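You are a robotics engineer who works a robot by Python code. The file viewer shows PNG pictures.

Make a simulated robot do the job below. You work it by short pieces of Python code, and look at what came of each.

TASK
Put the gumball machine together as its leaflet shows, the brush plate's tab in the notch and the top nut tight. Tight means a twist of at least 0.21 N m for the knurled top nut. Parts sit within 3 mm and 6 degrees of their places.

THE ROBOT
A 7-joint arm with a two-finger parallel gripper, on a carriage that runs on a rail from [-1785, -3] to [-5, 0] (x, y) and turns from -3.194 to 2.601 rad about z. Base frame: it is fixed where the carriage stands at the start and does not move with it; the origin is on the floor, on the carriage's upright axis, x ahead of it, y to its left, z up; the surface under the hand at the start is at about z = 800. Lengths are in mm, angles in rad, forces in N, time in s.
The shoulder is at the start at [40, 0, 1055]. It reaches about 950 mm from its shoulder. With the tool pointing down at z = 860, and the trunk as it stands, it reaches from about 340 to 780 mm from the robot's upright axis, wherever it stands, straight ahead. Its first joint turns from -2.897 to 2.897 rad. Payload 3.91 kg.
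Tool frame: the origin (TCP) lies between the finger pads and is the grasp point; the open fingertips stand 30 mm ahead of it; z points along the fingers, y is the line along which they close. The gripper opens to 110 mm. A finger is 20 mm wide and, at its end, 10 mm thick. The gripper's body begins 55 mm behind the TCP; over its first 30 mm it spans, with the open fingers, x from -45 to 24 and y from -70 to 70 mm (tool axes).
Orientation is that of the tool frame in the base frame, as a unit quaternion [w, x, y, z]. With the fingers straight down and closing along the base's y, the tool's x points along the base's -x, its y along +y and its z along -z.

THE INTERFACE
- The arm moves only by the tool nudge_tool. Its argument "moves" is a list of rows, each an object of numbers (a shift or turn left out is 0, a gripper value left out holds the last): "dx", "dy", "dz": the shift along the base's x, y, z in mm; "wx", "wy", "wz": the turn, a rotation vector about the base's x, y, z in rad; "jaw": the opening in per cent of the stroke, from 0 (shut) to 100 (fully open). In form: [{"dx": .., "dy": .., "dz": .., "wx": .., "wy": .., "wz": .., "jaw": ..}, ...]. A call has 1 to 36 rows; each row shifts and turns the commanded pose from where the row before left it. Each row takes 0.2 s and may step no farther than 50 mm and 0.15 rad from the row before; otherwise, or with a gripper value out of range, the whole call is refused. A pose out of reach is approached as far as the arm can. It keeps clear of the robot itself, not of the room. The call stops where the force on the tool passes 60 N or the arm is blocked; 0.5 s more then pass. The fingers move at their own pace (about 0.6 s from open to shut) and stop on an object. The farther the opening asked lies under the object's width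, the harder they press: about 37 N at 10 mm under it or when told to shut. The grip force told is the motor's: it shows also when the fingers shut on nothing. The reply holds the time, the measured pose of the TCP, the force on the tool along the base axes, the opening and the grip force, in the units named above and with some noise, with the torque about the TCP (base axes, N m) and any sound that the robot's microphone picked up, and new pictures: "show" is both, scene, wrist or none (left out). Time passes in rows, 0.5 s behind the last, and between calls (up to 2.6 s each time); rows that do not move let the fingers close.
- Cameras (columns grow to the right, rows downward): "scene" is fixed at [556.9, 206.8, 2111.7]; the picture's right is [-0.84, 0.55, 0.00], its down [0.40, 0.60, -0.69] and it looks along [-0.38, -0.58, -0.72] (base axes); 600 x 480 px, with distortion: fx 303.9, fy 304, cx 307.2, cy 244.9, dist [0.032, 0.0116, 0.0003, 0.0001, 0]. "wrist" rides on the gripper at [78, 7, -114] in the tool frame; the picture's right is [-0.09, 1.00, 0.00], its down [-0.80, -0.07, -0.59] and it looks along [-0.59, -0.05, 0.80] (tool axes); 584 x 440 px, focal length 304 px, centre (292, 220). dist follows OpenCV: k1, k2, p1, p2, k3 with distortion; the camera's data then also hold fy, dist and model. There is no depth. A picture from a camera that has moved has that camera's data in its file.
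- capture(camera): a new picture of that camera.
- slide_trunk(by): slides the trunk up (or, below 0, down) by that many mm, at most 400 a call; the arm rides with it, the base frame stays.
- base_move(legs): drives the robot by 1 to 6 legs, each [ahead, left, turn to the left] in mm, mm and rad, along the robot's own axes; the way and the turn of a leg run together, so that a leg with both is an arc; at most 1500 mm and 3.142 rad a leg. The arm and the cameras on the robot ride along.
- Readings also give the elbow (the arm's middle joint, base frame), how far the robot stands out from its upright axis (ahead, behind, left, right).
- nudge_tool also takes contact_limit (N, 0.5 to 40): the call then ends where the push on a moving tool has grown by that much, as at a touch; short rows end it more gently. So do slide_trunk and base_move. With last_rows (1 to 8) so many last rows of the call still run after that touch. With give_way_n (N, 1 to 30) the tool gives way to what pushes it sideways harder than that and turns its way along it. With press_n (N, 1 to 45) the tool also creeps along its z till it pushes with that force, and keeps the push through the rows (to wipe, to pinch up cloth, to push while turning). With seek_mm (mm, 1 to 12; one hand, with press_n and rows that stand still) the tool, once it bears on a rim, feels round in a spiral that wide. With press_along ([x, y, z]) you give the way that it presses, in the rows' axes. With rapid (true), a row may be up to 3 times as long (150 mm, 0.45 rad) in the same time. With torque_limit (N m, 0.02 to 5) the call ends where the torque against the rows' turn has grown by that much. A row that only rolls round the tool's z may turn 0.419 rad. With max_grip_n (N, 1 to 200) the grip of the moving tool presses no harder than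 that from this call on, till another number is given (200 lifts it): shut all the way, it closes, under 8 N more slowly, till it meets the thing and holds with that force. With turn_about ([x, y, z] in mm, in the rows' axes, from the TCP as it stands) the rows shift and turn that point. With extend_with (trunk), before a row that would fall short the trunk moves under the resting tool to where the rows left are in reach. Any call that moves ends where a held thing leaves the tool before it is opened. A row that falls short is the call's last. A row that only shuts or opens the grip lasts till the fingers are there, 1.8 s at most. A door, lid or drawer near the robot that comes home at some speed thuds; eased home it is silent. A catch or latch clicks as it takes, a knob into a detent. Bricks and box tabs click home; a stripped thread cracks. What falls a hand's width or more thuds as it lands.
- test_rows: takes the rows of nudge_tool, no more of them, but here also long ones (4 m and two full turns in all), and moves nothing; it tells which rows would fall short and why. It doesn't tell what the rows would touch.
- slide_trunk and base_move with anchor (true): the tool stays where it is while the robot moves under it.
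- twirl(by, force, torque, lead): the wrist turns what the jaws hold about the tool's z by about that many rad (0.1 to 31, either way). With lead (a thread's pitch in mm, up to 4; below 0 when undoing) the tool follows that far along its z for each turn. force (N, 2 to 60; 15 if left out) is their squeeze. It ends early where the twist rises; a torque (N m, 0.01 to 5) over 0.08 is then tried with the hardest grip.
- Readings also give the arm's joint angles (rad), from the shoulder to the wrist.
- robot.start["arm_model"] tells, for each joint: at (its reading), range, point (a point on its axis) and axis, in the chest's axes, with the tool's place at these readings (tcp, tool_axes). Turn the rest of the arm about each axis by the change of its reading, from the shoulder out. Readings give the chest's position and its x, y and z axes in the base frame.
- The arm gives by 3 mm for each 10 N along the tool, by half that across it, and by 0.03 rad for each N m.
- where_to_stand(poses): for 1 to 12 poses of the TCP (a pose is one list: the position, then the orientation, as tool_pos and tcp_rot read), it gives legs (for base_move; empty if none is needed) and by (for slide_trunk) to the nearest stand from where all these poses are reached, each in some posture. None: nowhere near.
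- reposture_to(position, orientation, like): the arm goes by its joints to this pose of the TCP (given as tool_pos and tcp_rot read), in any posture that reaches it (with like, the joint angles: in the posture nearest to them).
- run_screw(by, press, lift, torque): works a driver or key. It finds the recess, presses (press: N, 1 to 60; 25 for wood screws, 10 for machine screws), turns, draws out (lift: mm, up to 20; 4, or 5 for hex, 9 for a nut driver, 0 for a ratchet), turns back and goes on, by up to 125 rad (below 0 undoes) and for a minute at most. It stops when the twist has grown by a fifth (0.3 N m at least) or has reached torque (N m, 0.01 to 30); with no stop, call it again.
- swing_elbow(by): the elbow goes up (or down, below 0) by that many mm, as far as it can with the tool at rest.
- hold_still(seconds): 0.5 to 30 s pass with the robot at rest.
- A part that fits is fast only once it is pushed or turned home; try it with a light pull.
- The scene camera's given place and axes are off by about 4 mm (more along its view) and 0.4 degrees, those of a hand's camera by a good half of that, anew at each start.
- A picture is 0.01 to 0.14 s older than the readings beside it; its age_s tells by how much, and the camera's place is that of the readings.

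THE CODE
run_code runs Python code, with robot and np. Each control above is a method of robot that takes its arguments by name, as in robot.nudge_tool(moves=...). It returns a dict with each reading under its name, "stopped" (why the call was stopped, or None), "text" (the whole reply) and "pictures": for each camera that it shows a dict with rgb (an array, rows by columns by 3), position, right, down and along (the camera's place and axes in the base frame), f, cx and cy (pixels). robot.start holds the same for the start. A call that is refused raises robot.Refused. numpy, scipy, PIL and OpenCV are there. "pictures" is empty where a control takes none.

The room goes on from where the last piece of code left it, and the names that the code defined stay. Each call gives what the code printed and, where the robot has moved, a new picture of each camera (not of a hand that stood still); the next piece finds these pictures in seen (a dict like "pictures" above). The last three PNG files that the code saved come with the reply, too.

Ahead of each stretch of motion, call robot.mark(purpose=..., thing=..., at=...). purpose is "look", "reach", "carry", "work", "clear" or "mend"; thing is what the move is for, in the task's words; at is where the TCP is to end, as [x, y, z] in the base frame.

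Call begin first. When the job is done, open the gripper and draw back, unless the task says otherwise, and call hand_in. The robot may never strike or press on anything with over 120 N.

Request:
begin()

```text
The code runs in /workdir/runs/start0.
t: 0.0
tool_pos: [235.0, -376.2, 1103.5]
tcp_rot: [0.0, 0.001, 1.0, 0.0]
wrist_force: [-0.3, 0.5, 0.5]
ft_torque: [-0.02, 0.0, 0.0]
grip_width: 109.9
gripper_force: 0.0
joint angles: [0.946, 0.12, -0.159, 1.897, 0.021, 1.126, -1.114]
elbow: [84.0, -74.5, 1425.5]
trunk travel left (down, up): [-500.0, 90.0]
robot x, y, heading: [4.0, 1.1, -0.001]
stands out: [287.0, 1995.0, 220.0, 446.0]
chest position: [-0.6, 0.1, 1054.2]
chest axes: [[1.0, 0.0, 0.0], [0.0, 1.0, 0.0], [0.0, 0.0, 1.0]]
at 0 s; pictures: scene, wrist
```

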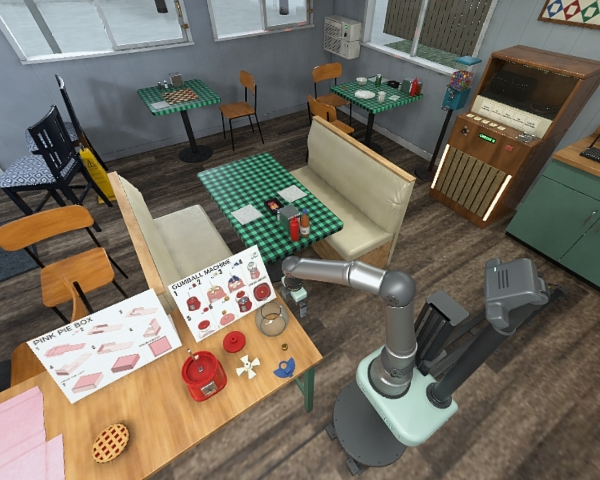

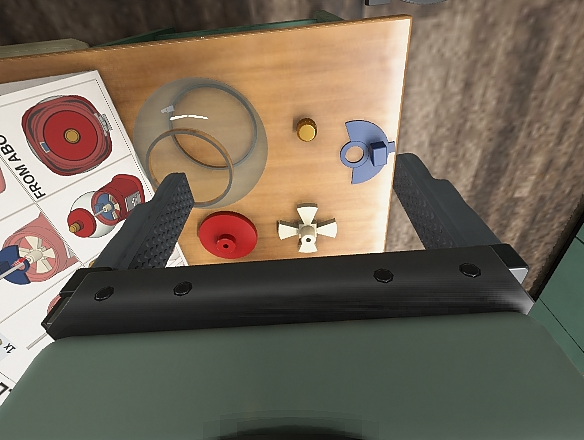

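```python
from PIL import Image
import cv2, json
print(robot.start.keys())
for k,v in robot.start.items():
    if k not in ('pictures','text'): print(k, v)
P=robot.start['pictures']
for c in P:
    print(c,{k:(v if k!='rgb' else v.shape) for k,v in P[c].items()})
def crop(p,x0,y0,x1,y1,s,name,rot=0):
    im=Image.fromarray(p['rgb'] if isinstance(p,dict) else p).crop((x0,y0,x1,y1)).resize((int((x1-x0)*s),int((y1-y0)*s)),Image.LANCZOS)
    if rot: im=im.rotate(rot,expand=True)
    im.save(name)
crop(P['scene'],155,235,325,415,6,'a.png')
crop(P['wrist'],0,0,430,300,3,'b.png')
```

```text
dict_keys(['stopped', 'text', 't', 'tool_pos', 'tcp_rot', 'wrist_force', 'ft_torque', 'grip_width', 'gripper_force', 'joint angles', 'elbow', 'trunk travel left (down, up)', 'robot x, y, heading', 'stands out', 'chest position', 'chest axes', 'pictures', 'arm_model'])
stopped None
t 0.0
tool_pos [235.0, -376.2, 1103.5]
tcp_rot [0.0, 0.001, 1.0, 0.0]
wrist_force [-0.3, 0.5, 0.5]
ft_torque [-0.02, 0.0, 0.0]
grip_width 109.9
gripper_force 0.0
joint angles [0.946, 0.12, -0.159, 1.897, 0.021, 1.126, -1.114]
elbow [84.0, -74.5, 1425.5]
trunk travel left (down, up) [-500.0, 90.0]
robot x, y, heading [4.0, 1.1, -0.001]
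stands out [287.0, 1995.0, 220.0, 446.0]
chest position [-0.6, 0.1, 1054.2]
chest axes [[1.0, 0.0, 0.0], [0.0, 1.0, 0.0], [0.0, 0.0, 1.0]]
arm_model {'at': [0.94527, 0.12025, -0.15935, 1.89665, 0.02129, 1.12609, -1.11265], 'range': [[-2.86234, 2.86234], [-1.46608, 2.05949], [-2.56563, 2.56563], [0.03491, 2.56563], [-2.86234, 2.86234], [-2.00713, 2.00713], [-3.00197, 3.00197]], 'point': [[40.0, 0.0, -160.0], [40.0, 0.0, 0.0], [48.0, -11.1, 113.2], [83.5, -70.5, 372.8], [137.4, -178.0, 357.3], [235.2, -376.2, 252.1], [235.2, -376.2, 182.1]], 'axis': [[0.0, 0.0, -1.0], [0.8107, 0.5855, 0.0], [0.0703, -0.0973, 0.9928], [0.8926, 0.4504, -0.019], [0.3994, -0.8096, -0.4301], [0.8969, 0.4423, 0.0001], [0.0002, 0.0, -1.0]], 'slides': [False, False, False, False, False, False, False], 'tcp': [235.2, -376.2, 47.1], 'tool_axes': [[-1.0, 0.0, -0.0002], [0.0, 1.0, 0.0], [0.0002, 0.0, -1.0]]}
scene {'position': array([ 556.9,  206.8, 2111.7]), 'right': array([-0.8357,  0.5493,  0.    ]), 'down': array([ 0.3976,  0.605 , -0.6898]), 'along': array([-0.3789, -0.5765, -0.724 ]), 'f': 303.9, 'cx': 307.2, 'cy': 244.9, 'fy': 304.0, 'dist': array([0.032 , 0.0116, 0.0003, 0.0001, 0.    ]), 'model': 'radial', 'age_s': 0.102, 'rgb': (480, 600, 3)}
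wrist {'position': array([ 157.8, -369.9, 1216.4]), 'right': array([ 8.730e-02,  9.962e-01, -4.000e-04]), 'down': array([ 0.8018, -0.0699,  0.5935]), 'along': array([ 0.5912, -0.0521, -0.8048]), 'f': 304.2, 'cx': 292.0, 'cy': 220.0, 'age_s': 0.019, 'rgb': (440, 584, 3)}
at 0 s; pictures: a.png, b.png
```

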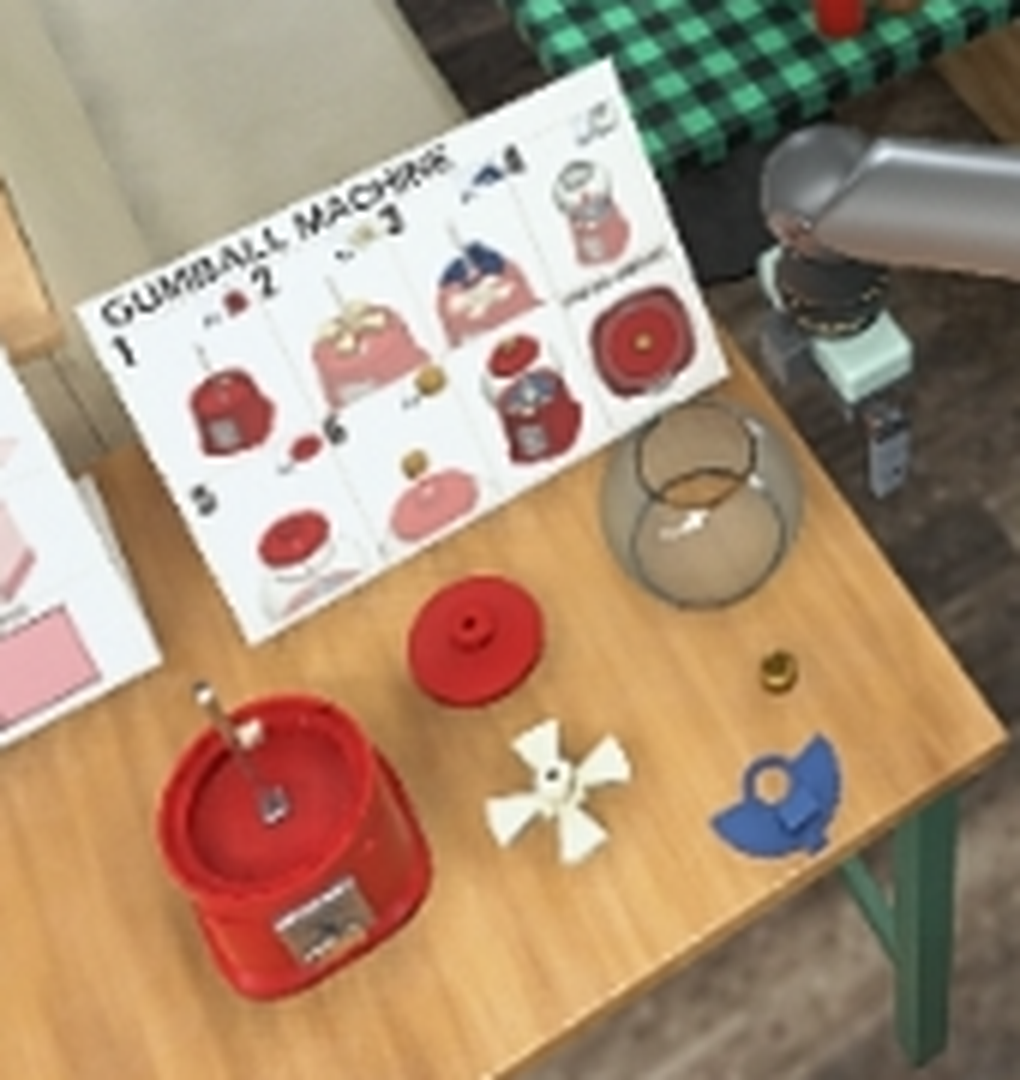

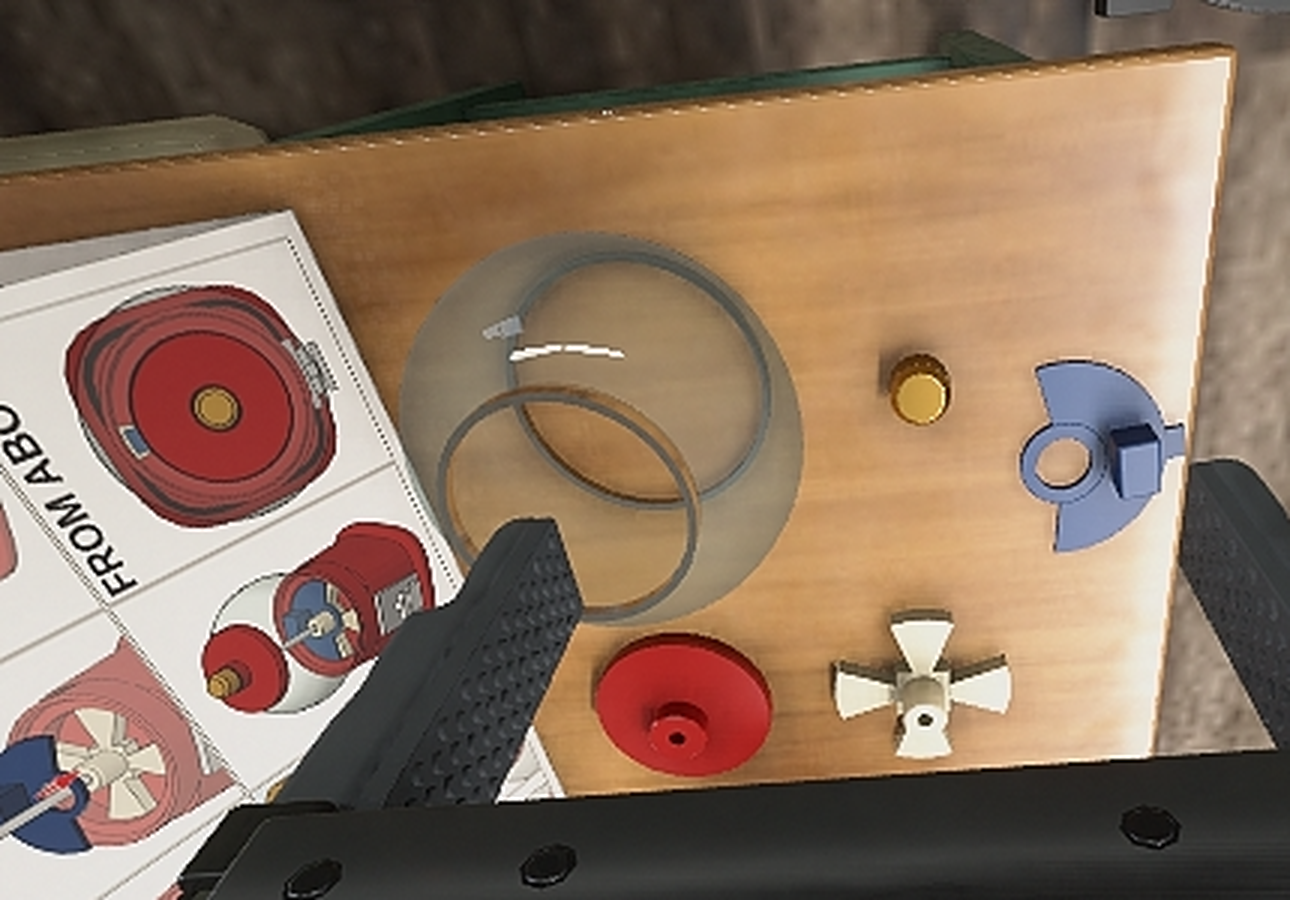

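```python
from scipy.spatial.transform import Rotation as Rot
def ray(p,u,v):
    if 'dist' in p and p.get('dist') is not None:
        K=np.array([[p['f'],0,p['cx']],[0,p.get('fy',p['f']),p['cy']],[0,0,1]])
        x,y=cv2.undistortPoints(np.array([[[u,v]]],float),K,np.array(p['dist'],float))[0,0]
    else:
        x,y=(u-p['cx'])/p['f'],(v-p['cy'])/p['f']
    d=np.array(p['along'])+x*np.array(p['right'])+y*np.array(p['down'])
    return np.array(p['position'],float),d/np.linalg.norm(d)
def onz(p,u,v,z):
    o,d=ray(p,u,v); return o+d*(z-o[2])/d[2]
def proj(p,X):
    X=np.atleast_2d(np.array(X,float))-np.array(p['position'])
    c=np.stack([X@np.array(p['right']),X@np.array(p['down']),X@np.array(p['along'])],1)
    x,y=c[:,0]/c[:,2],c[:,1]/c[:,2]
    if 'dist' in p and p.get('dist') is not None:
        k1,k2,p1,p2,k3=p['dist']; r2=x*x+y*y; g=1+k1*r2+k2*r2**2+k3*r2**3
        x,y=x*g+2*p1*x*y+p2*(r2+2*x*x),y*g+p1*(r2+2*y*y)+2*p2*x*y
    return np.stack([p['cx']+p['f']*x,p['cy']+p.get('fy',p['f'])*y],1)
def tri(obs):
    A=np.zeros((3,3));b=np.zeros(3)
    rs=[ray(*o) for o in obs]
    for o,d in rs:
        M=np.eye(3)-np.outer(d,d);A+=M;b+=M@o
    X=np.linalg.solve(A,b)
    return X,[round(float(np.linalg.norm(np.cross(X-o,d))),1) for o,d in rs]
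np.set_printoptions(precision=2,suppress=True,linewidth=150)
S0,W0=P['scene'],P['wrist']
s=lambda x,y:(S0,155+x/6-0.5,235+y/6-0.5)
w=lambda x,y:(W0,x/3-0.5,y/3-0.5)
for n,a,b in [('table corner',s(1008,738),w(1232,55)),('nut top',s(778,665),w(920,397)),('wheel top',s(552,775),w(926,720)),('lid top',s(470,625),w(677,738)),('plate hole',s(771,783),w(1063,461)),('globe top',s(697,452),w(567,502)),('globe bot',s(708,537),w(641,380)),('leaflet corner',s(730,377),w(291,211))]:
    print(n,*tri([a,b]))
for n,a,z in [('base rod top',s(204,692),1000),('base sq',s(272,805),900),('leaflet BL',s(252,645),800),('edge',s(480,1080),800)]:
    print(n,onz(*a,z))
Ss=[robot.capture(camera='scene')['pictures']['scene'] for i in range(12)]
Ws=[robot.capture(camera='wrist')['pictures']['wrist'] for i in range(6)]
Sa=dict(S0); Sa['rgb']=np.mean([p['rgb'].astype(float) for p in Ss],0).round().astype(np.uint8)
Wa=dict(Ws[-1]); Wa['rgb']=np.mean([p['rgb'].astype(float) for p in Ws],0).round().astype(np.uint8)
print([p['position'] for p in Ws])
crop(Sa,162,240,282,348,10,'a.png')
crop(Sa,175,325,305,408,10,'b.png')
crop(Wa,0,60,200,330,5,'c.png',rot=-90)
```

```text
table corner [ 188.72 -233.94  791.92] [2.0, 2.0]
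nut top [ 305.51 -363.58  817.85] [0.5, 0.5]
wheel top [ 480.77 -372.59  834.67] [1.1, 1.1]
lid top [ 483.7  -511.04  831.5 ] [0.0, 0.0]
plate hole [ 350.39 -296.58  800.92] [0.4, 0.4]
globe top [ 292.84 -491.67  925.77] [0.5, 0.5]
globe bot [ 294.07 -492.89  799.07] [1.1, 1.1]
leaflet corner [ 209.08 -611.02  810.53] [1.8, 1.8]
base rod top [ 650.01 -467.57 1000.  ]
base sq [ 645.89 -427.93  900.  ]
leaflet BL [ 625.13 -605.06  800.  ]
edge [ 601.24 -236.67  800.  ]
[array([ 157.8, -369.9, 1216.4]), array([ 157.8, -369.9, 1216.4]), array([ 157.8, -369.9, 1216.4]), array([ 157.8, -369.9, 1216.4]), array([ 157.8, -369.9, 1216.4]), array([ 157.8, -369.9, 1216.4])]
at 0 s; pictures: a.png, b.png, c.png
```

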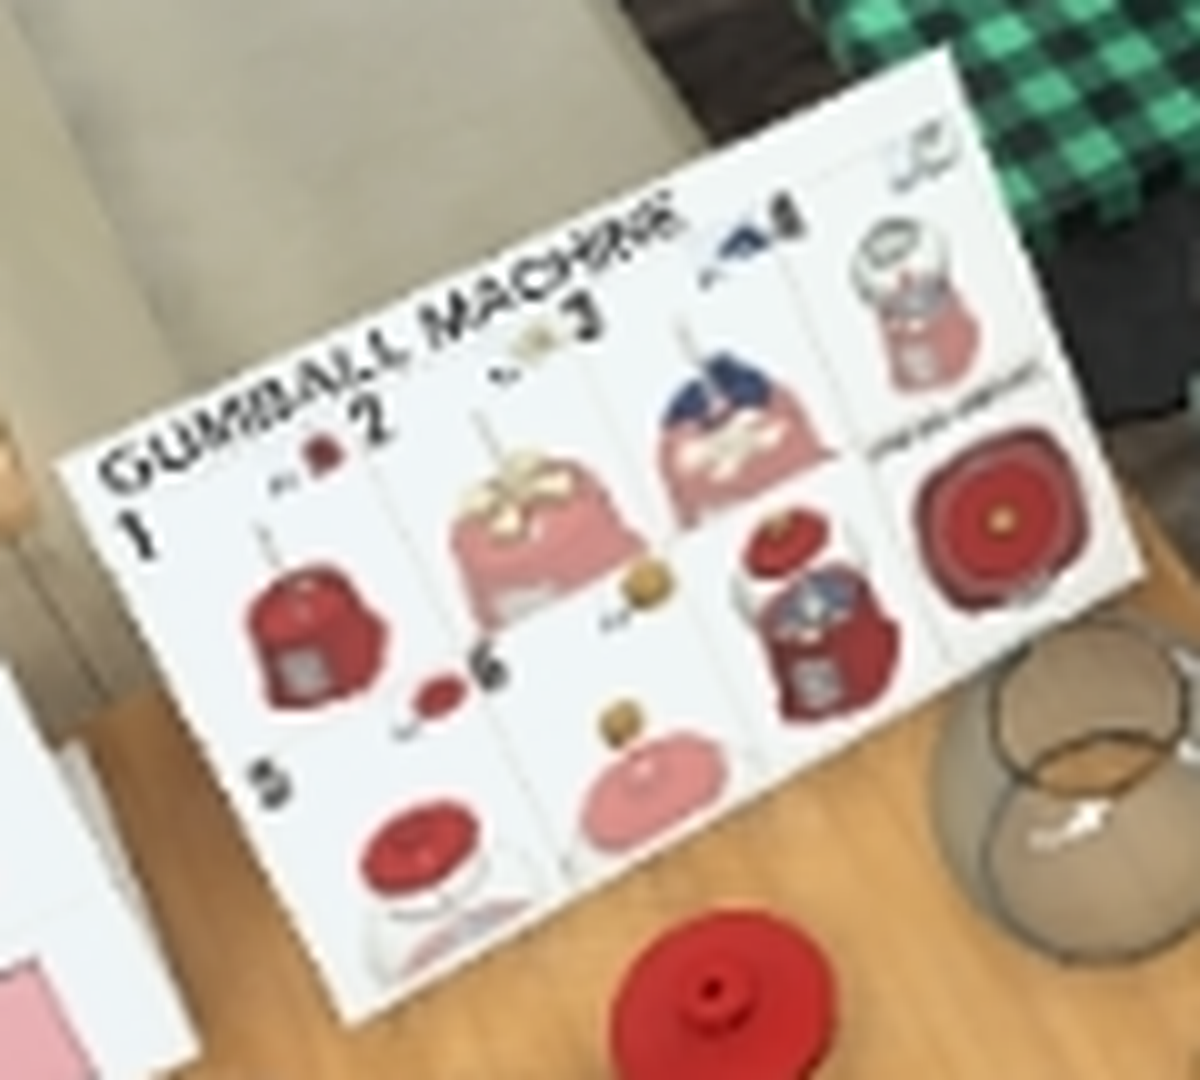

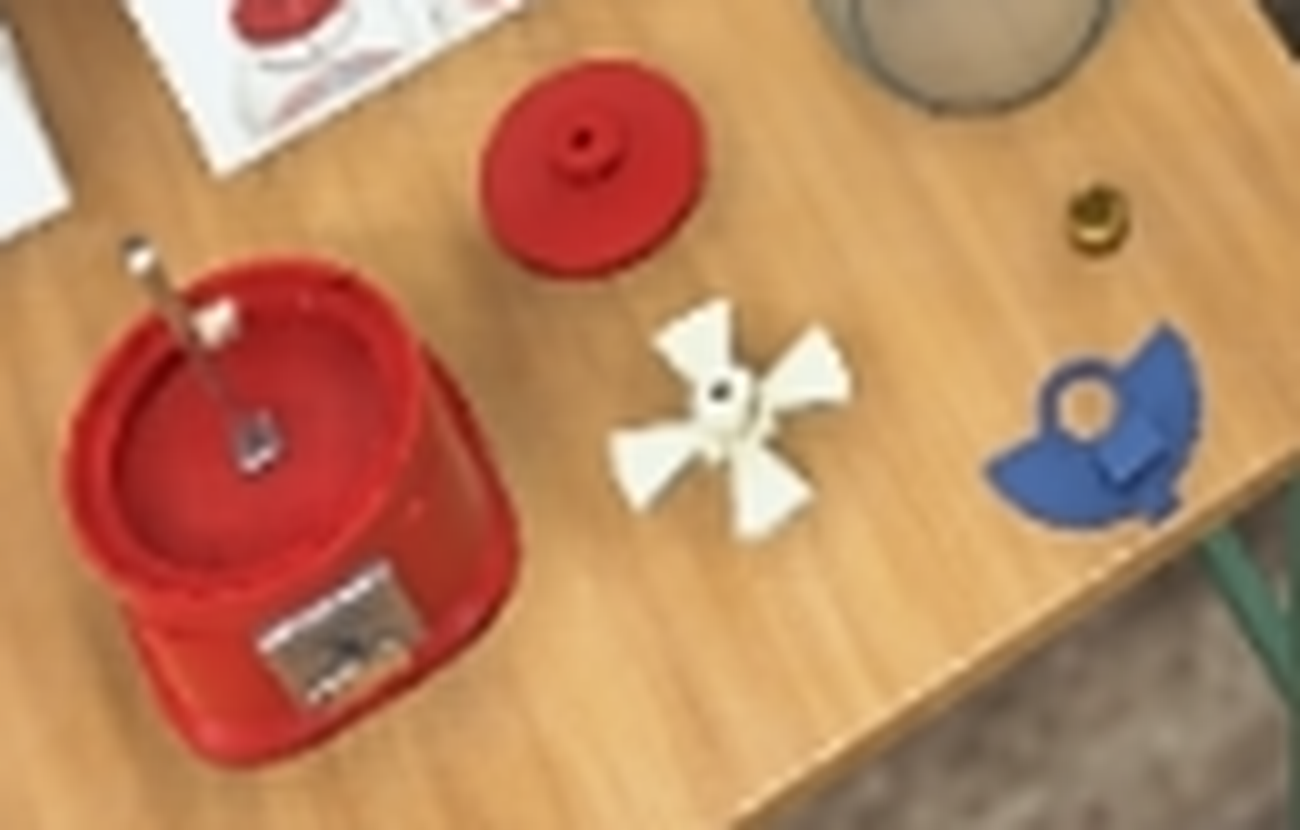

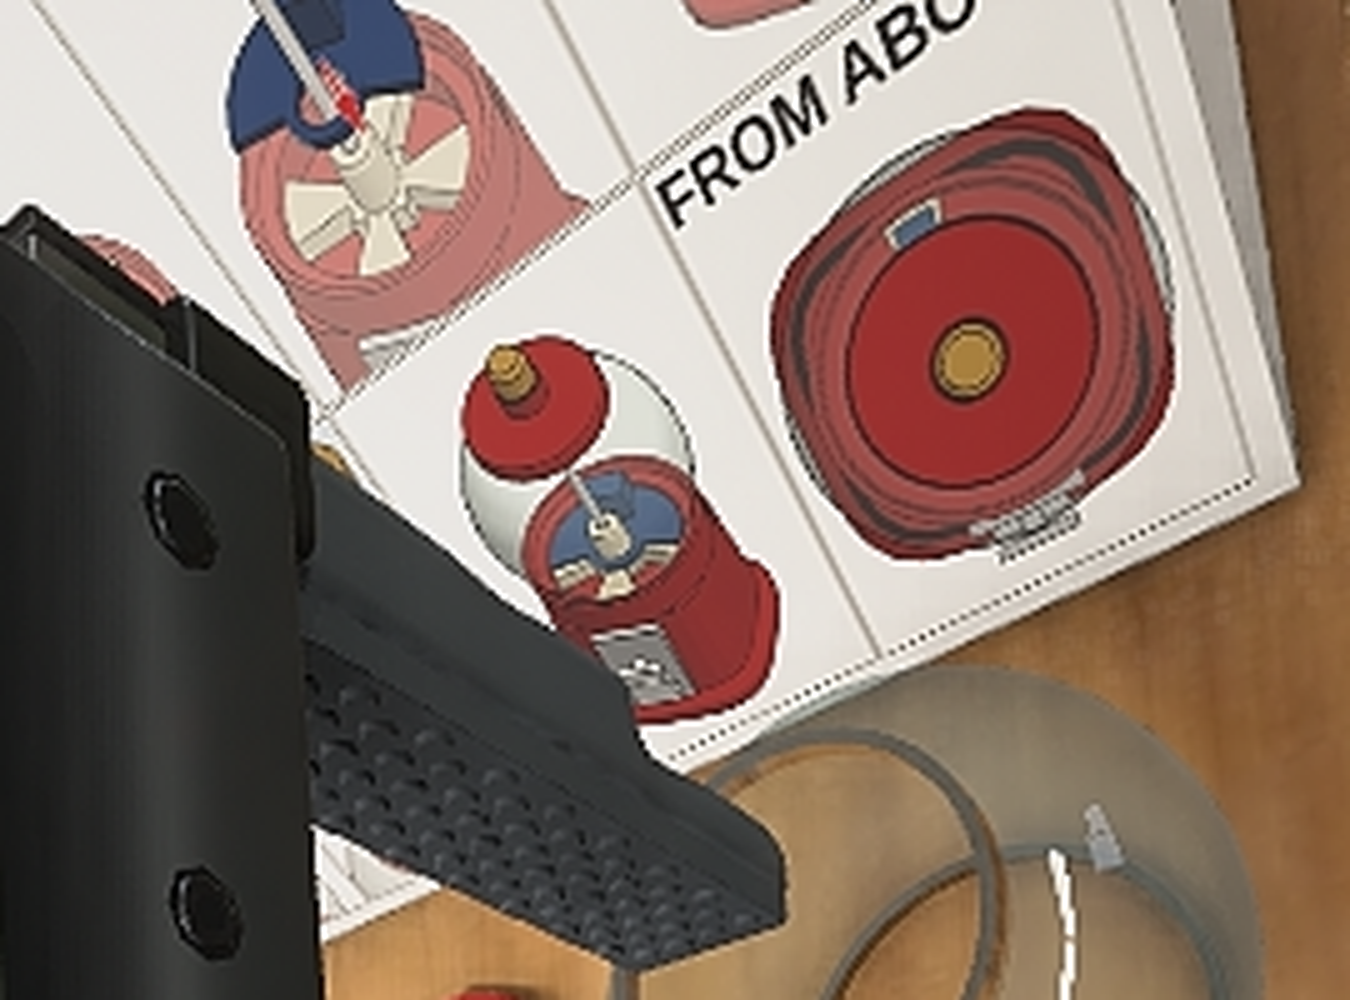

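```python
sb=lambda x,y:(Sa,175+x/10-0.5,325+y/10-0.5)
def fitcirc(pts):
    pts=np.array(pts)[:,:2];A=np.c_[2*pts,np.ones(len(pts))];b=(pts**2).sum(1)
    c=np.linalg.lstsq(A,b,rcond=None)[0];r=np.sqrt(c[2]+c[0]**2+c[1]**2)
    return c[:2],round(r,2),round(float(np.std(np.linalg.norm(pts-c[:2],axis=1))),2)
print('globe bot',fitcirc([onz(*w(*q),799) for q in [(620,252),(772,400),(660,508),(508,360),(735,300),(740,478),(545,280)]]))
print('globe top',fitcirc([onz(*w(*q),926) for q in [(560,390),(698,515),(605,616),(438,490),(660,430),(480,415),(675,585)]]))
print('lid',fitcirc([onz(*w(*q),812) for q in [(690,640),(771,710),(690,776),(596,702)]]))
for z in (860,880,900,920,940):
    print(z,'rim',fitcirc([onz(*sb(*q),z) for q in [(285,257),(420,385),(350,535),(195,603),(63,470),(130,335)]]), onz(*sb(257,440),z))
for q in [(215,768),(260,768),(440,660),(505,590),(520,540),(425,345),(125,605),(175,725)]:
    print(q,onz(*sb(*q),797))
for z in (1020,1040,1060,1080,1100): print(z,onz(*sb(138,252),z))
for X in ([640,-420,1100],[640,-420,1060],[640,-420,940],[620,-400,1100]):
    print(X,robot.where_to_stand(poses=[X+[0,0,1,0]])['text'])
```

```text
globe bot (array([ 298.36, -492.16]), np.float64(60.64), 0.59)
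globe top (array([ 296.36, -489.99]), np.float64(44.43), 1.18)
lid (array([ 480.67, -509.61]), np.float64(50.37), 0.51)
860 rim (array([ 649.27, -457.86]), np.float64(69.35), 0.81) [ 647.38 -448.71  860.  ]
880 rim (array([ 647.79, -447.24]), np.float64(68.24), 0.8) [ 645.93 -438.23  880.  ]
900 rim (array([ 646.31, -436.62]), np.float64(67.13), 0.79) [ 644.48 -427.76  900.  ]
920 rim (array([ 644.84, -426.  ]), np.float64(66.03), 0.78) [ 643.04 -417.29  920.  ]
940 rim (array([ 643.36, -415.38]), np.float64(64.92), 0.76) [ 641.59 -406.81  940.  ]
(215, 768) [ 708.97 -366.07  797.  ]
(260, 768) [ 694.26 -356.12  797.  ]
(440, 660) [ 620.27 -354.49  797.  ]
(505, 590) [ 587.9  -365.32  797.  ]
(520, 540) [ 575.   -380.59  797.  ]
(425, 345) [ 577.31 -480.87  797.  ]
(125, 605) [ 719.29 -446.73  797.  ]
(175, 725) [ 717.   -390.42  797.  ]
1020 [ 648.79 -456.35 1020.  ]
1040 [ 647.1 -444.2 1040. ]
1060 [ 645.42 -432.05 1060.  ]
1080 [ 643.74 -419.9  1080.  ]
1100 [ 642.05 -407.75 1100.  ]
[640, -420, 1100] legs: None
by: None
[640, -420, 1060] legs: None
by: None
[640, -420, 940] legs: None
by: None
[620, -400, 1100] legs: None
by: None
at 0 s; pictures: scene, wrist
```

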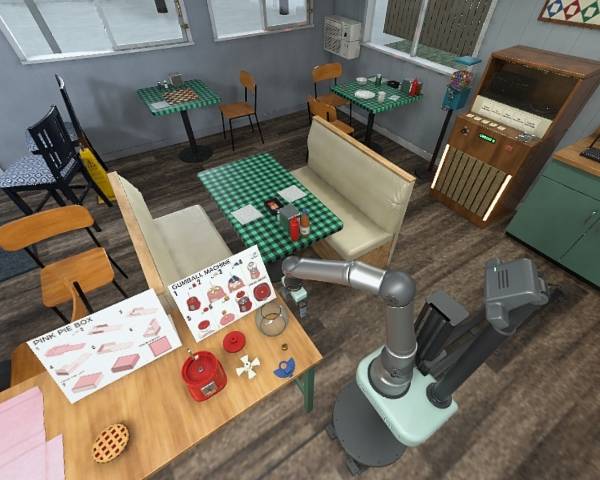

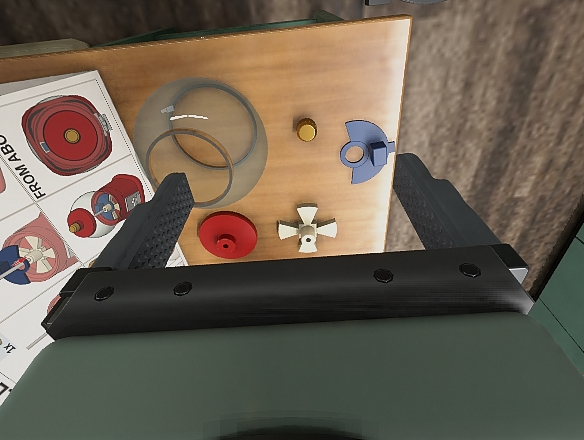

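```python
AM=robot.start['arm_model']
q0=np.array(AM['at']);PT=np.array(AM['point']);AX=np.array(AM['axis']);AX/=np.linalg.norm(AX,axis=1)[:,None]
RNG=np.array(AM['range'])
def fk(q,all_=False):
    R=np.eye(3);t=np.zeros(3);pts=[]
    for i in range(7):
        pts.append(R@PT[i]+t)
        Ri=Rot.from_rotvec(AX[i]*(q[i]-q0[i])).as_matrix()
        t=t+R@(PT[i]-Ri@PT[i]);R=R@Ri
    p=R@np.array(AM['tcp'])+t;Rt=R@np.array(AM['tool_axes']).T
    return (p,Rt,np.array(pts)) if all_ else (p,Rt)
for q4 in (0.035,0.2,0.4,0.6,0.8):
    q=np.zeros(7);q[3]=q4
    p,Rt,pts=fk(q,True);print(q4,np.linalg.norm(pts[5]-pts[1]),p)
print(fk(np.zeros(7),True))
cur=np.array(robot.start['tool_pos'])
for X in ([646,-425,1110],[646,-425,1080],[646,-425,940],[610,-400,1110],[610,-400,1080],[610,-400,940]):
    d=np.array(X)-cur
    print(X,robot.test_rows(moves=[dict(dx=d[0],dy=d[1],dz=d[2])])['text'])
for X in ([610,-400,1110],[600,-395,1110],[590,-385,1110],[570,-375,1110],[610,-400,940]):
    print(X,robot.where_to_stand(poses=[X+[0,0,1,0]])['text'])
```

```text
0.035 741.2365677438569 [ 59.85  -0.04 946.  ]
0.2 743.8775495781595 [153.06  -0.04 941.26]
0.4 740.3004907138184 [263.06  -0.03 915.12]
0.6 729.3320085161141 [365.67  -0.03 867.64]
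0.8 711.0819461541028 [456.81  -0.03 800.73]
(array([ 40.05,  -0.04, 945.03]), array([[ 1.,  0.,  0.],
       [-0.,  1., -0.],
       [-0.,  0.,  1.]]), array([[  40.  ,    0.  , -160.  ],
       [  40.  ,    0.  ,    0.  ],
       [  40.  ,   -0.01,  114.02],
       [  77.78,   -0.02,  380.02],
       [  40.06,   -0.04,  495.25],
       [  40.  ,   -0.02,  740.03],
       [  40.01,   -0.04,  810.03]]))
[646, -425, 1110] would fall short: row 1 (row 1: the arm is stretched; short by 48.0 mm and 0.0 rad; no clear posture reaches the last pose from here; it does with the tool turned by [-0.367, -0.367, 0.0] rad about the base axes; with extend_with the robot looks for a place from which the rows are in reach)
[646, -425, 1080] would fall short: row 1 (row 1: the arm is stretched; short by 38.0 mm and 0.0 rad; no clear posture reaches the last pose from here; it does with the tool turned by [0.0, -0.524, 0.0] rad about the base axes; with extend_with the robot looks for a place from which the rows are in reach)
[646, -425, 940] every row is in reach
[610, -400, 1110] every row is in reach
[610, -400, 1080] every row is in reach
[610, -400, 940] every row is in reach
[610, -400, 1110] legs: None
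by: None
[600, -395, 1110] legs: None
by: None
[590, -385, 1110] legs: None
by: None
[570, -375, 1110] legs: []
by: 0.0
[610, -400, 940] legs: []
by: 0.0
at 0 s; pictures: scene, wrist
```

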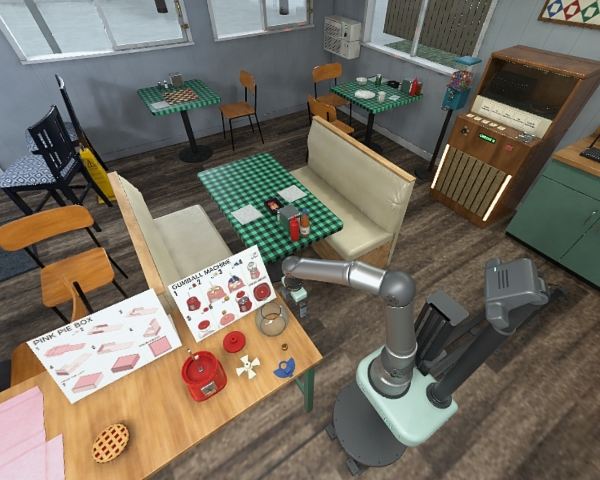

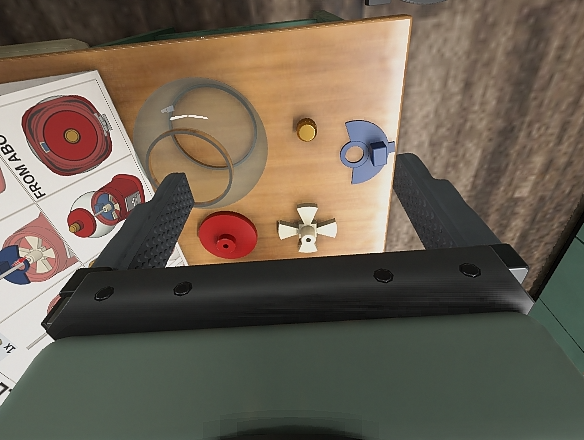

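```python
def quat2R(q): return Rot.from_quat([q[1],q[2],q[3],q[0]]).as_matrix()
def R2quat(R):
    x,y,z,w_=Rot.from_matrix(R).as_quat(); return [w_,x,y,z]
from PIL import ImageDraw
def overlay(p,box,s,name,polys=(),pts=(),rot=0):
    x0,y0,x1,y1=box
    im=Image.fromarray(p['rgb']).crop(box).resize((int((x1-x0)*s),int((y1-y0)*s)),Image.BICUBIC)
    d=ImageDraw.Draw(im)
    for X,col in polys:
        uv=(proj(p,X)+0.5-[x0,y0])*s
        d.line([tuple(a) for a in uv],fill=col,width=1)
    for X,col in pts:
        u,v=((proj(p,X)+0.5-[x0,y0])*s)[0]
        d.line([(u-6,v),(u+6,v)],fill=col);d.line([(u,v-6),(u,v+6)],fill=col)
    if rot: im=im.rotate(rot,expand=True)
    im.save(name)
def circ(c,r,n=48):
    a=np.linspace(0,2*np.pi,n+1);return np.array(c)+r*np.c_[np.cos(a),np.sin(a),0*a]
T0=np.array(robot.start['tool_pos']);R0=quat2R(robot.start['tcp_rot'])
tl=lambda L:T0+np.array(L,float)@R0.T
rect=lambda z,x0=-45,x1=24,y=70:tl([[x0,-y,z],[x1,-y,z],[x1,y,z],[x0,y,z],[x0,-y,z]])
overlay(Sa,(265,245,335,325),13,'a.png',polys=[(rect(-55),'yellow'),(rect(-85),'red'),(circ(tl([0,0,-135]),45),'cyan'),(tl([[0,0,30],[0,0,-205]]),'white')],pts=[(tl([78,7,-114]),'magenta'),(tl([0,55,30]),'red'),(tl([0,-55,30]),'red')])
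crop(Wa,265,105,405,260,7,'b.png')
crop(Wa,125,70,275,265,5.5,'c.png')
```

```text
at 0 s; pictures: a.png, b.png, c.png
```

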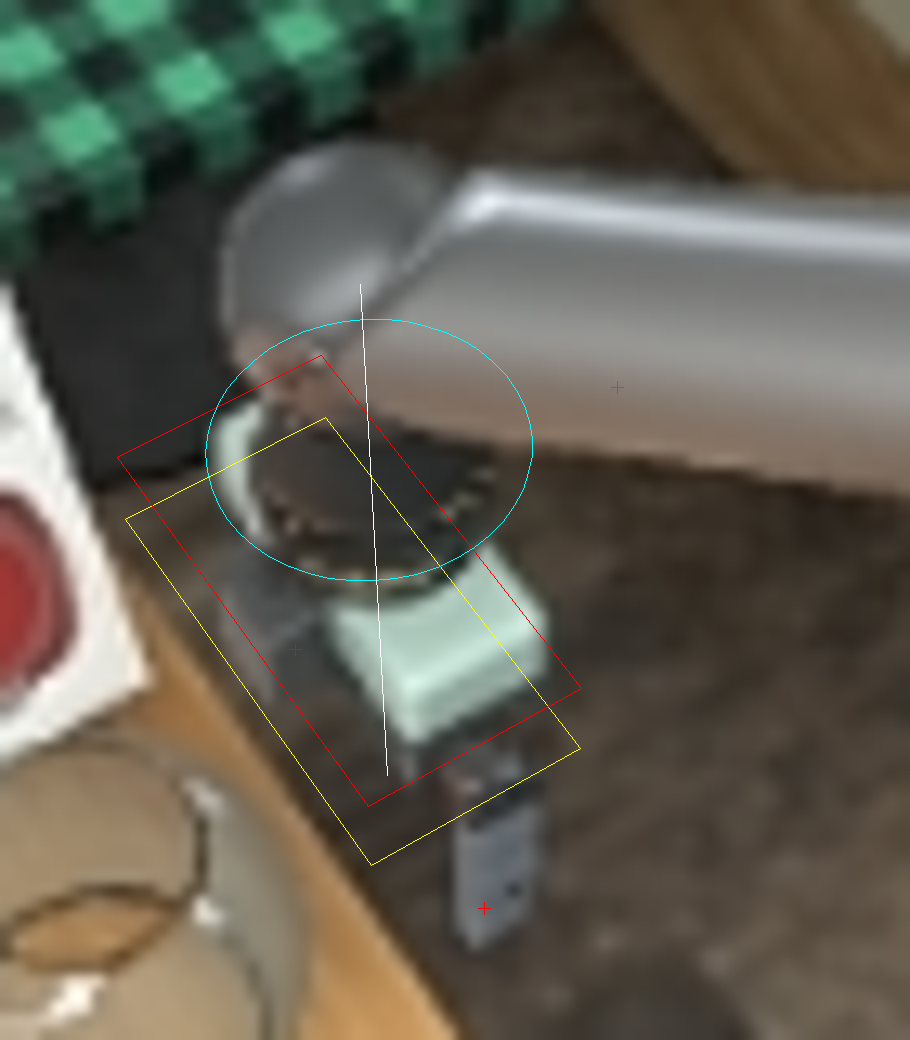

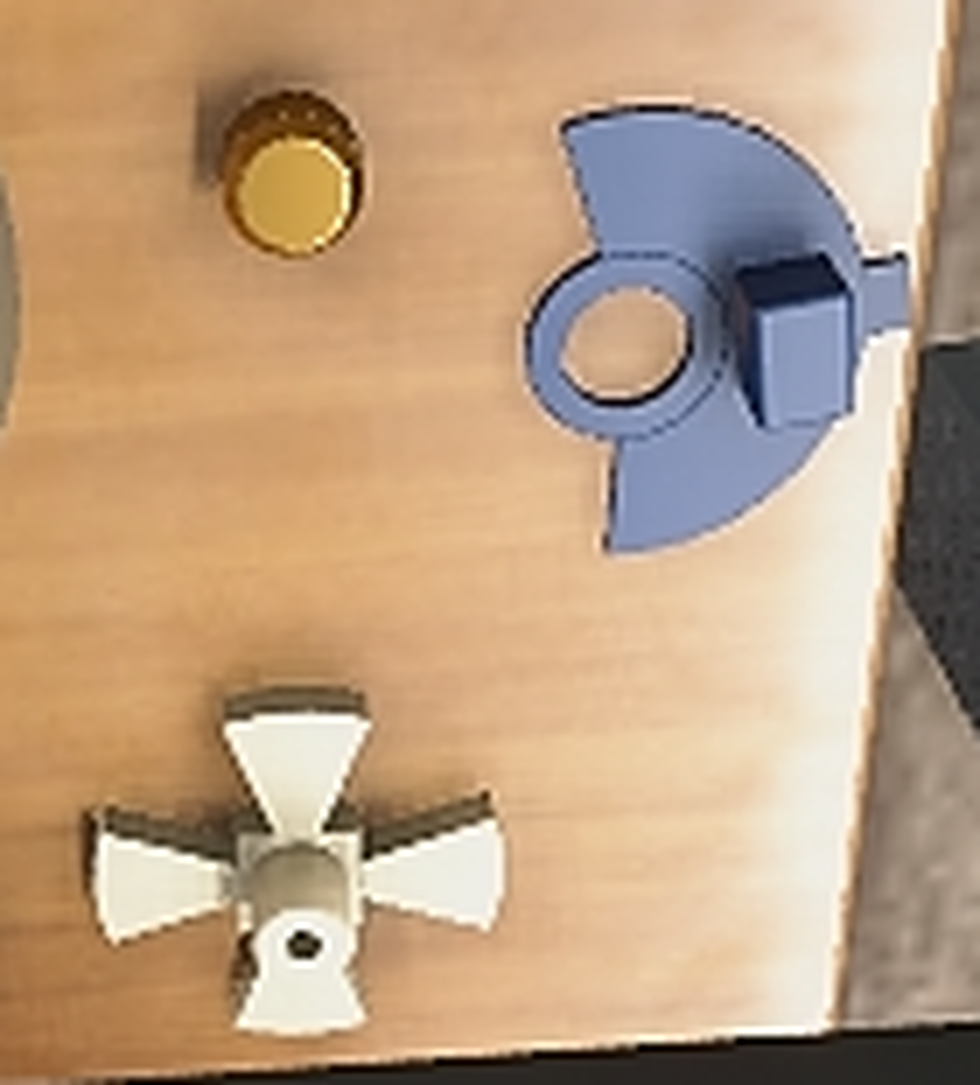

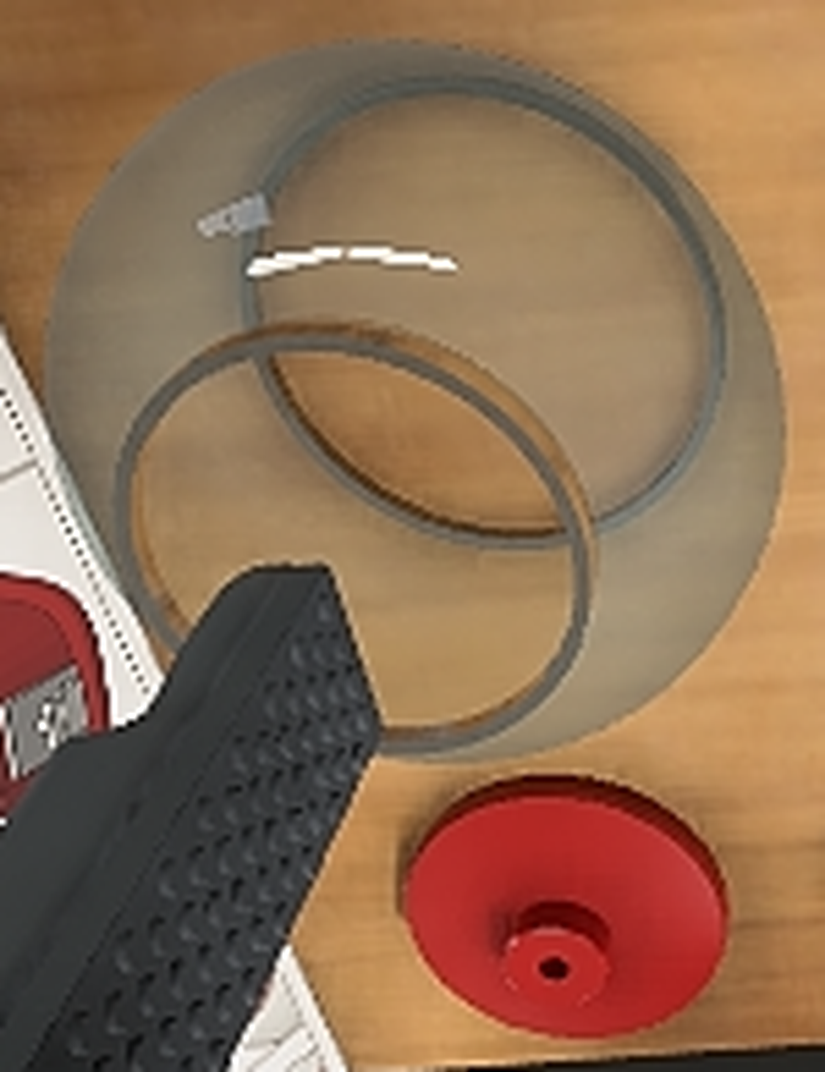

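```python
from scipy.spatial.transform import Slerp
def Rt(az,tilt):
    a,t=np.radians(az),np.radians(tilt)
    z=np.array([np.sin(t)*np.cos(a),np.sin(t)*np.sin(a),-np.cos(t)])
    x=np.array([-np.cos(t)*np.cos(a),-np.cos(t)*np.sin(a),-np.sin(t)])
    return np.c_[x,np.cross(z,x),z]
def aztilt(R):
    az=np.degrees(np.arctan2(-R[0,1],R[1,1]))
    a=np.radians(az);h=np.array([np.cos(a),np.sin(a),0])
    return round(az,2),round(np.degrees(np.arctan2(R[:,2]@h,-R[2,2])),2),round(np.degrees(np.arcsin(R[2,1])),2)
last=robot.start
VIEWS={'W0':dict(Wa,T=T0,R=R0)}
def st(r=None):
    r=r or last
    return np.array(r['tool_pos'],float),quat2R(r['tcp_rot'])
def rep(r):
    global last; last=r
    p,R=st(r)
    print('stopped:',r['stopped'],'| t',r['t'],'pos',p,'az/tilt/roll',aztilt(R),'F',r['wrist_force'],'M',r['ft_torque'],'w',r['grip_width'],'gf',r['gripper_force'],'q',r['joint angles'],'trunk',r['trunk travel left (down, up)'])
    return r
def rows_from(poses,p0=None,R0_=None):
    if p0 is None: p0,R0_=st()
    rows=[]
    for ps in poses:
        p,R=np.array(ps[0],float),ps[1]
        d=p-p0;wv=Rot.from_matrix(R@R0_.T).as_rotvec()
        row=dict(dx=d[0],dy=d[1],dz=d[2],wx=wv[0],wy=wv[1],wz=wv[2])
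        row={k:round(float(v),5) for k,v in row.items()}
        if len(ps)>2 and ps[2] is not None: row['jaw']=float(ps[2])
        rows.append(row);p0,R0_=p,R
    return rows
def path(way,vmax=38,wmax=0.125,p0=None,R0_=None,blend=0.25,nmin=2):
    """way: list of (pos,R[,jaw]); smooth path through/near the waypoints, eased at both ends"""
    if p0 is None: p0,R0_=st()
    Ps=[p0]+[np.array(a[0],float) for a in way];Rs=[R0_]+[a[1] for a in way]
    js=[a[2] if len(a)>2 else None for a in way]
    L=[max(np.linalg.norm(Ps[i+1]-Ps[i])/vmax,np.linalg.norm(Rot.from_matrix(Rs[i+1]@Rs[i].T).as_rotvec())/wmax,1e-3) for i in range(len(way))]
    S=np.r_[0,np.cumsum(L)];sl=Slerp(S,Rot.from_matrix(np.array(Rs)))
    n=max(nmin,int(np.ceil(S[-1]+1.2)))
    wgt=np.ones(n)
    if n>=4: wgt[0]=wgt[-1]=0.45
    if n>=8: wgt[0]=wgt[-1]=0.35;wgt[1]=wgt[-2]=0.8
    ss=np.cumsum(wgt)/wgt.sum()*S[-1];ss[-1]=S[-1]
    out=[]
    for s_ in ss:
        k=min(np.searchsorted(S,s_-1e-9)-1,len(way)-1);k=max(k,0)
        out.append((np.array([np.interp(s_,S,np.array(Ps)[:,j]) for j in range(3)]),sl(min(s_,S[-1])).as_matrix(),js[k]))
    return out
def go(way,vmax=38,wmax=0.125,test=False,**kw):
    rows=rows_from(path(way,vmax,wmax))
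    if test: print(len(rows),robot.test_rows(moves=rows)['text']);return
    return rep(robot.nudge_tool(moves=rows,**kw))
def snap(name,n=4):
    rs=[robot.capture(camera='wrist') for i in range(n)]
    p=dict(rs[-1]['pictures']['wrist']);p['rgb']=np.mean([r['pictures']['wrist']['rgb'].astype(float) for r in rs],0).round().astype(np.uint8)
    if 'tool_pos' in rs[-1]:
        p['T']=np.mean([r['tool_pos'] for r in rs],0);p['R']=Rot.from_matrix(np.array([quat2R(r['tcp_rot']) for r in rs])).mean().as_matrix()
    else: p['T'],p['R']=st()
    VIEWS[name]=p;return p
def snapS(name,n=8):
    p=dict(S0);p['rgb']=np.mean([robot.capture(camera='scene')['pictures']['scene']['rgb'].astype(float) for i in range(n)],0).round().astype(np.uint8)
    VIEWS[name]=p;return p
rs=[robot.capture(camera='wrist') for i in range(3)]
print(rs[0]['text']);print([r.get('tool_pos') for r in rs])
robot.mark(purpose='reach',thing='base (by its rod)',at=[520,-385,1140])
rep(robot.slide_trunk(by=88))
go([([520,-385,1140],Rt(-18,6))],test=True)
go([([520,-385,1140],Rt(-18,6))])
V=snap('W1')
crop(V,130,30,450,270,4,'a.png')
```

```text
taken
[None, None, None]
stopped: None | t 1.6 pos [ 234.4 -375.7 1189.9] az/tilt/roll (np.float64(-0.11), np.float64(0.0), np.float64(0.0)) F [-0.3, -0.3, -0.2] M [0.03, -0.01, 0.02] w 109.9 gf 0.1 q [0.949, 0.12, -0.154, 1.897, 0.021, 1.126, -1.112] trunk [-588.0, 2.0]
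9 every row is in reach
stopped: None | t 3.9 pos [ 520.  -385.4 1138.5] az/tilt/roll (np.float64(-18.09), np.float64(5.92), np.float64(0.01)) F [0.7, 0.4, -0.8] M [-0.02, -0.03, 0.02] w 109.9 gf 0.1 q [0.635, 0.602, -0.084, 1.33, 0.096, 1.117, -0.424] trunk [-588.0, 2.0]
at 4 s; pictures: scene, wrist, a.png
```

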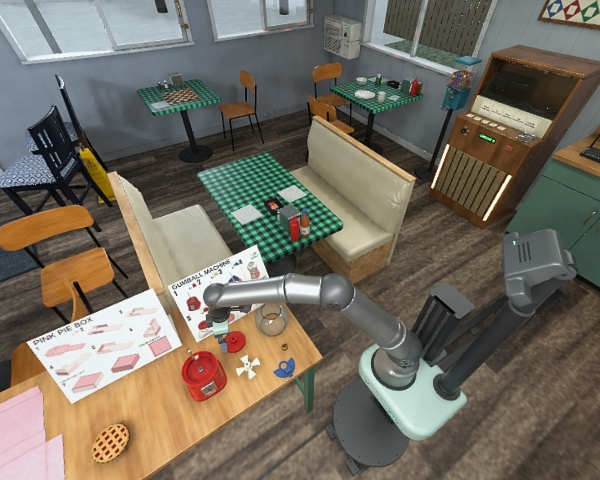

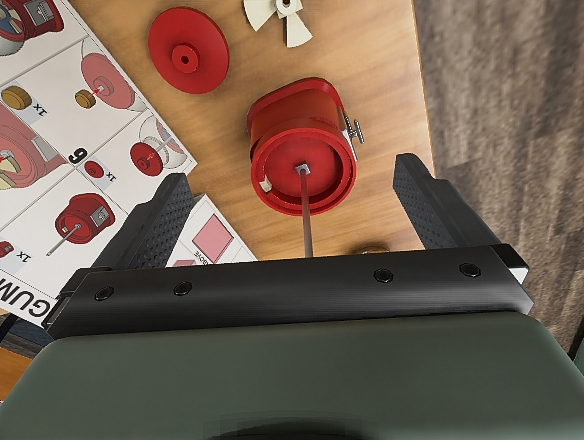

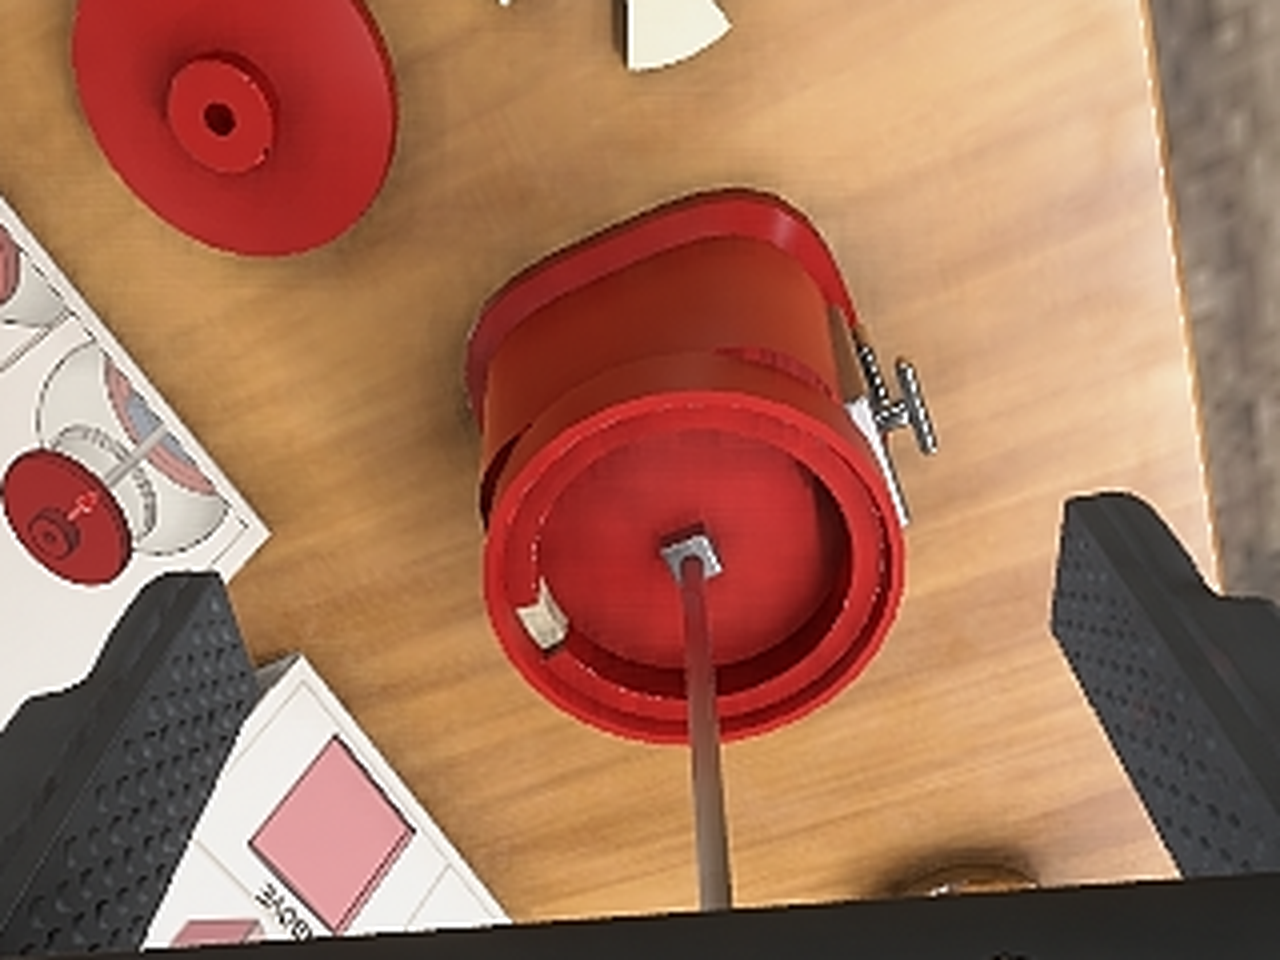

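```python
crop(V,245,120,365,225,10,'a.png')
crop(V,0,0,210,300,4.5,'b.png',rot=-140)
crop(V,140,0,330,100,6,'c.png')
print({k:v for k,v in V.items() if k!='rgb'})
for k in ('W0','W1'):
    p=VIEWS[k];print(k,p['R'].T@(p['position']-p['T']),p['R'].T@p['right'],p['R'].T@p['down'],p['R'].T@p['along'])
w1=lambda x,y:(V,130+x/4-0.5,30+y/4-0.5)
print('sq',*tri([w1(692,560),sb(258,441)]))
print('notch',*tri([w1(543,620),sb(215,322)]))
print('lid hole',*tri([w1(220,118),w(677,738)]),*tri([w1(220,118),w(677,738),sb(581,138)]))
```

```text
{'position': array([ 438.4, -351. , 1245.4]), 'right': array([0.39, 0.92, 0.01]), 'down': array([ 0.68, -0.3 ,  0.67]), 'along': array([ 0.62, -0.26, -0.74]), 'f': 304.2, 'cx': 292.0, 'cy': 220.0, 'age_s': 0.047, 'T': array([ 520. , -385.4, 1138.5]), 'R': array([[-0.95,  0.31,  0.1 ],
       [ 0.31,  0.95, -0.03],
       [-0.1 ,  0.  , -0.99]])}
W0 [  77.21    6.15 -112.9 ] [-0.09  1.    0.  ] [-0.8  -0.07 -0.59] [-0.59 -0.05  0.8 ]
W1 [  76.75    7.38 -115.43] [-0.09  1.   -0.  ] [-0.8  -0.07 -0.6 ] [-0.59 -0.05  0.8 ]
sq [ 643.37 -420.34  913.13] [0.0, 0.0]
notch [ 641.17 -472.06  919.8 ] [0.2, 0.2]
lid hole [ 486.32 -512.53  828.56] [0.4, 0.4] [ 484.73 -512.02  831.44] [1.3, 1.1, 1.4]
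at 4 s; pictures: a.png, b.png, c.png
```

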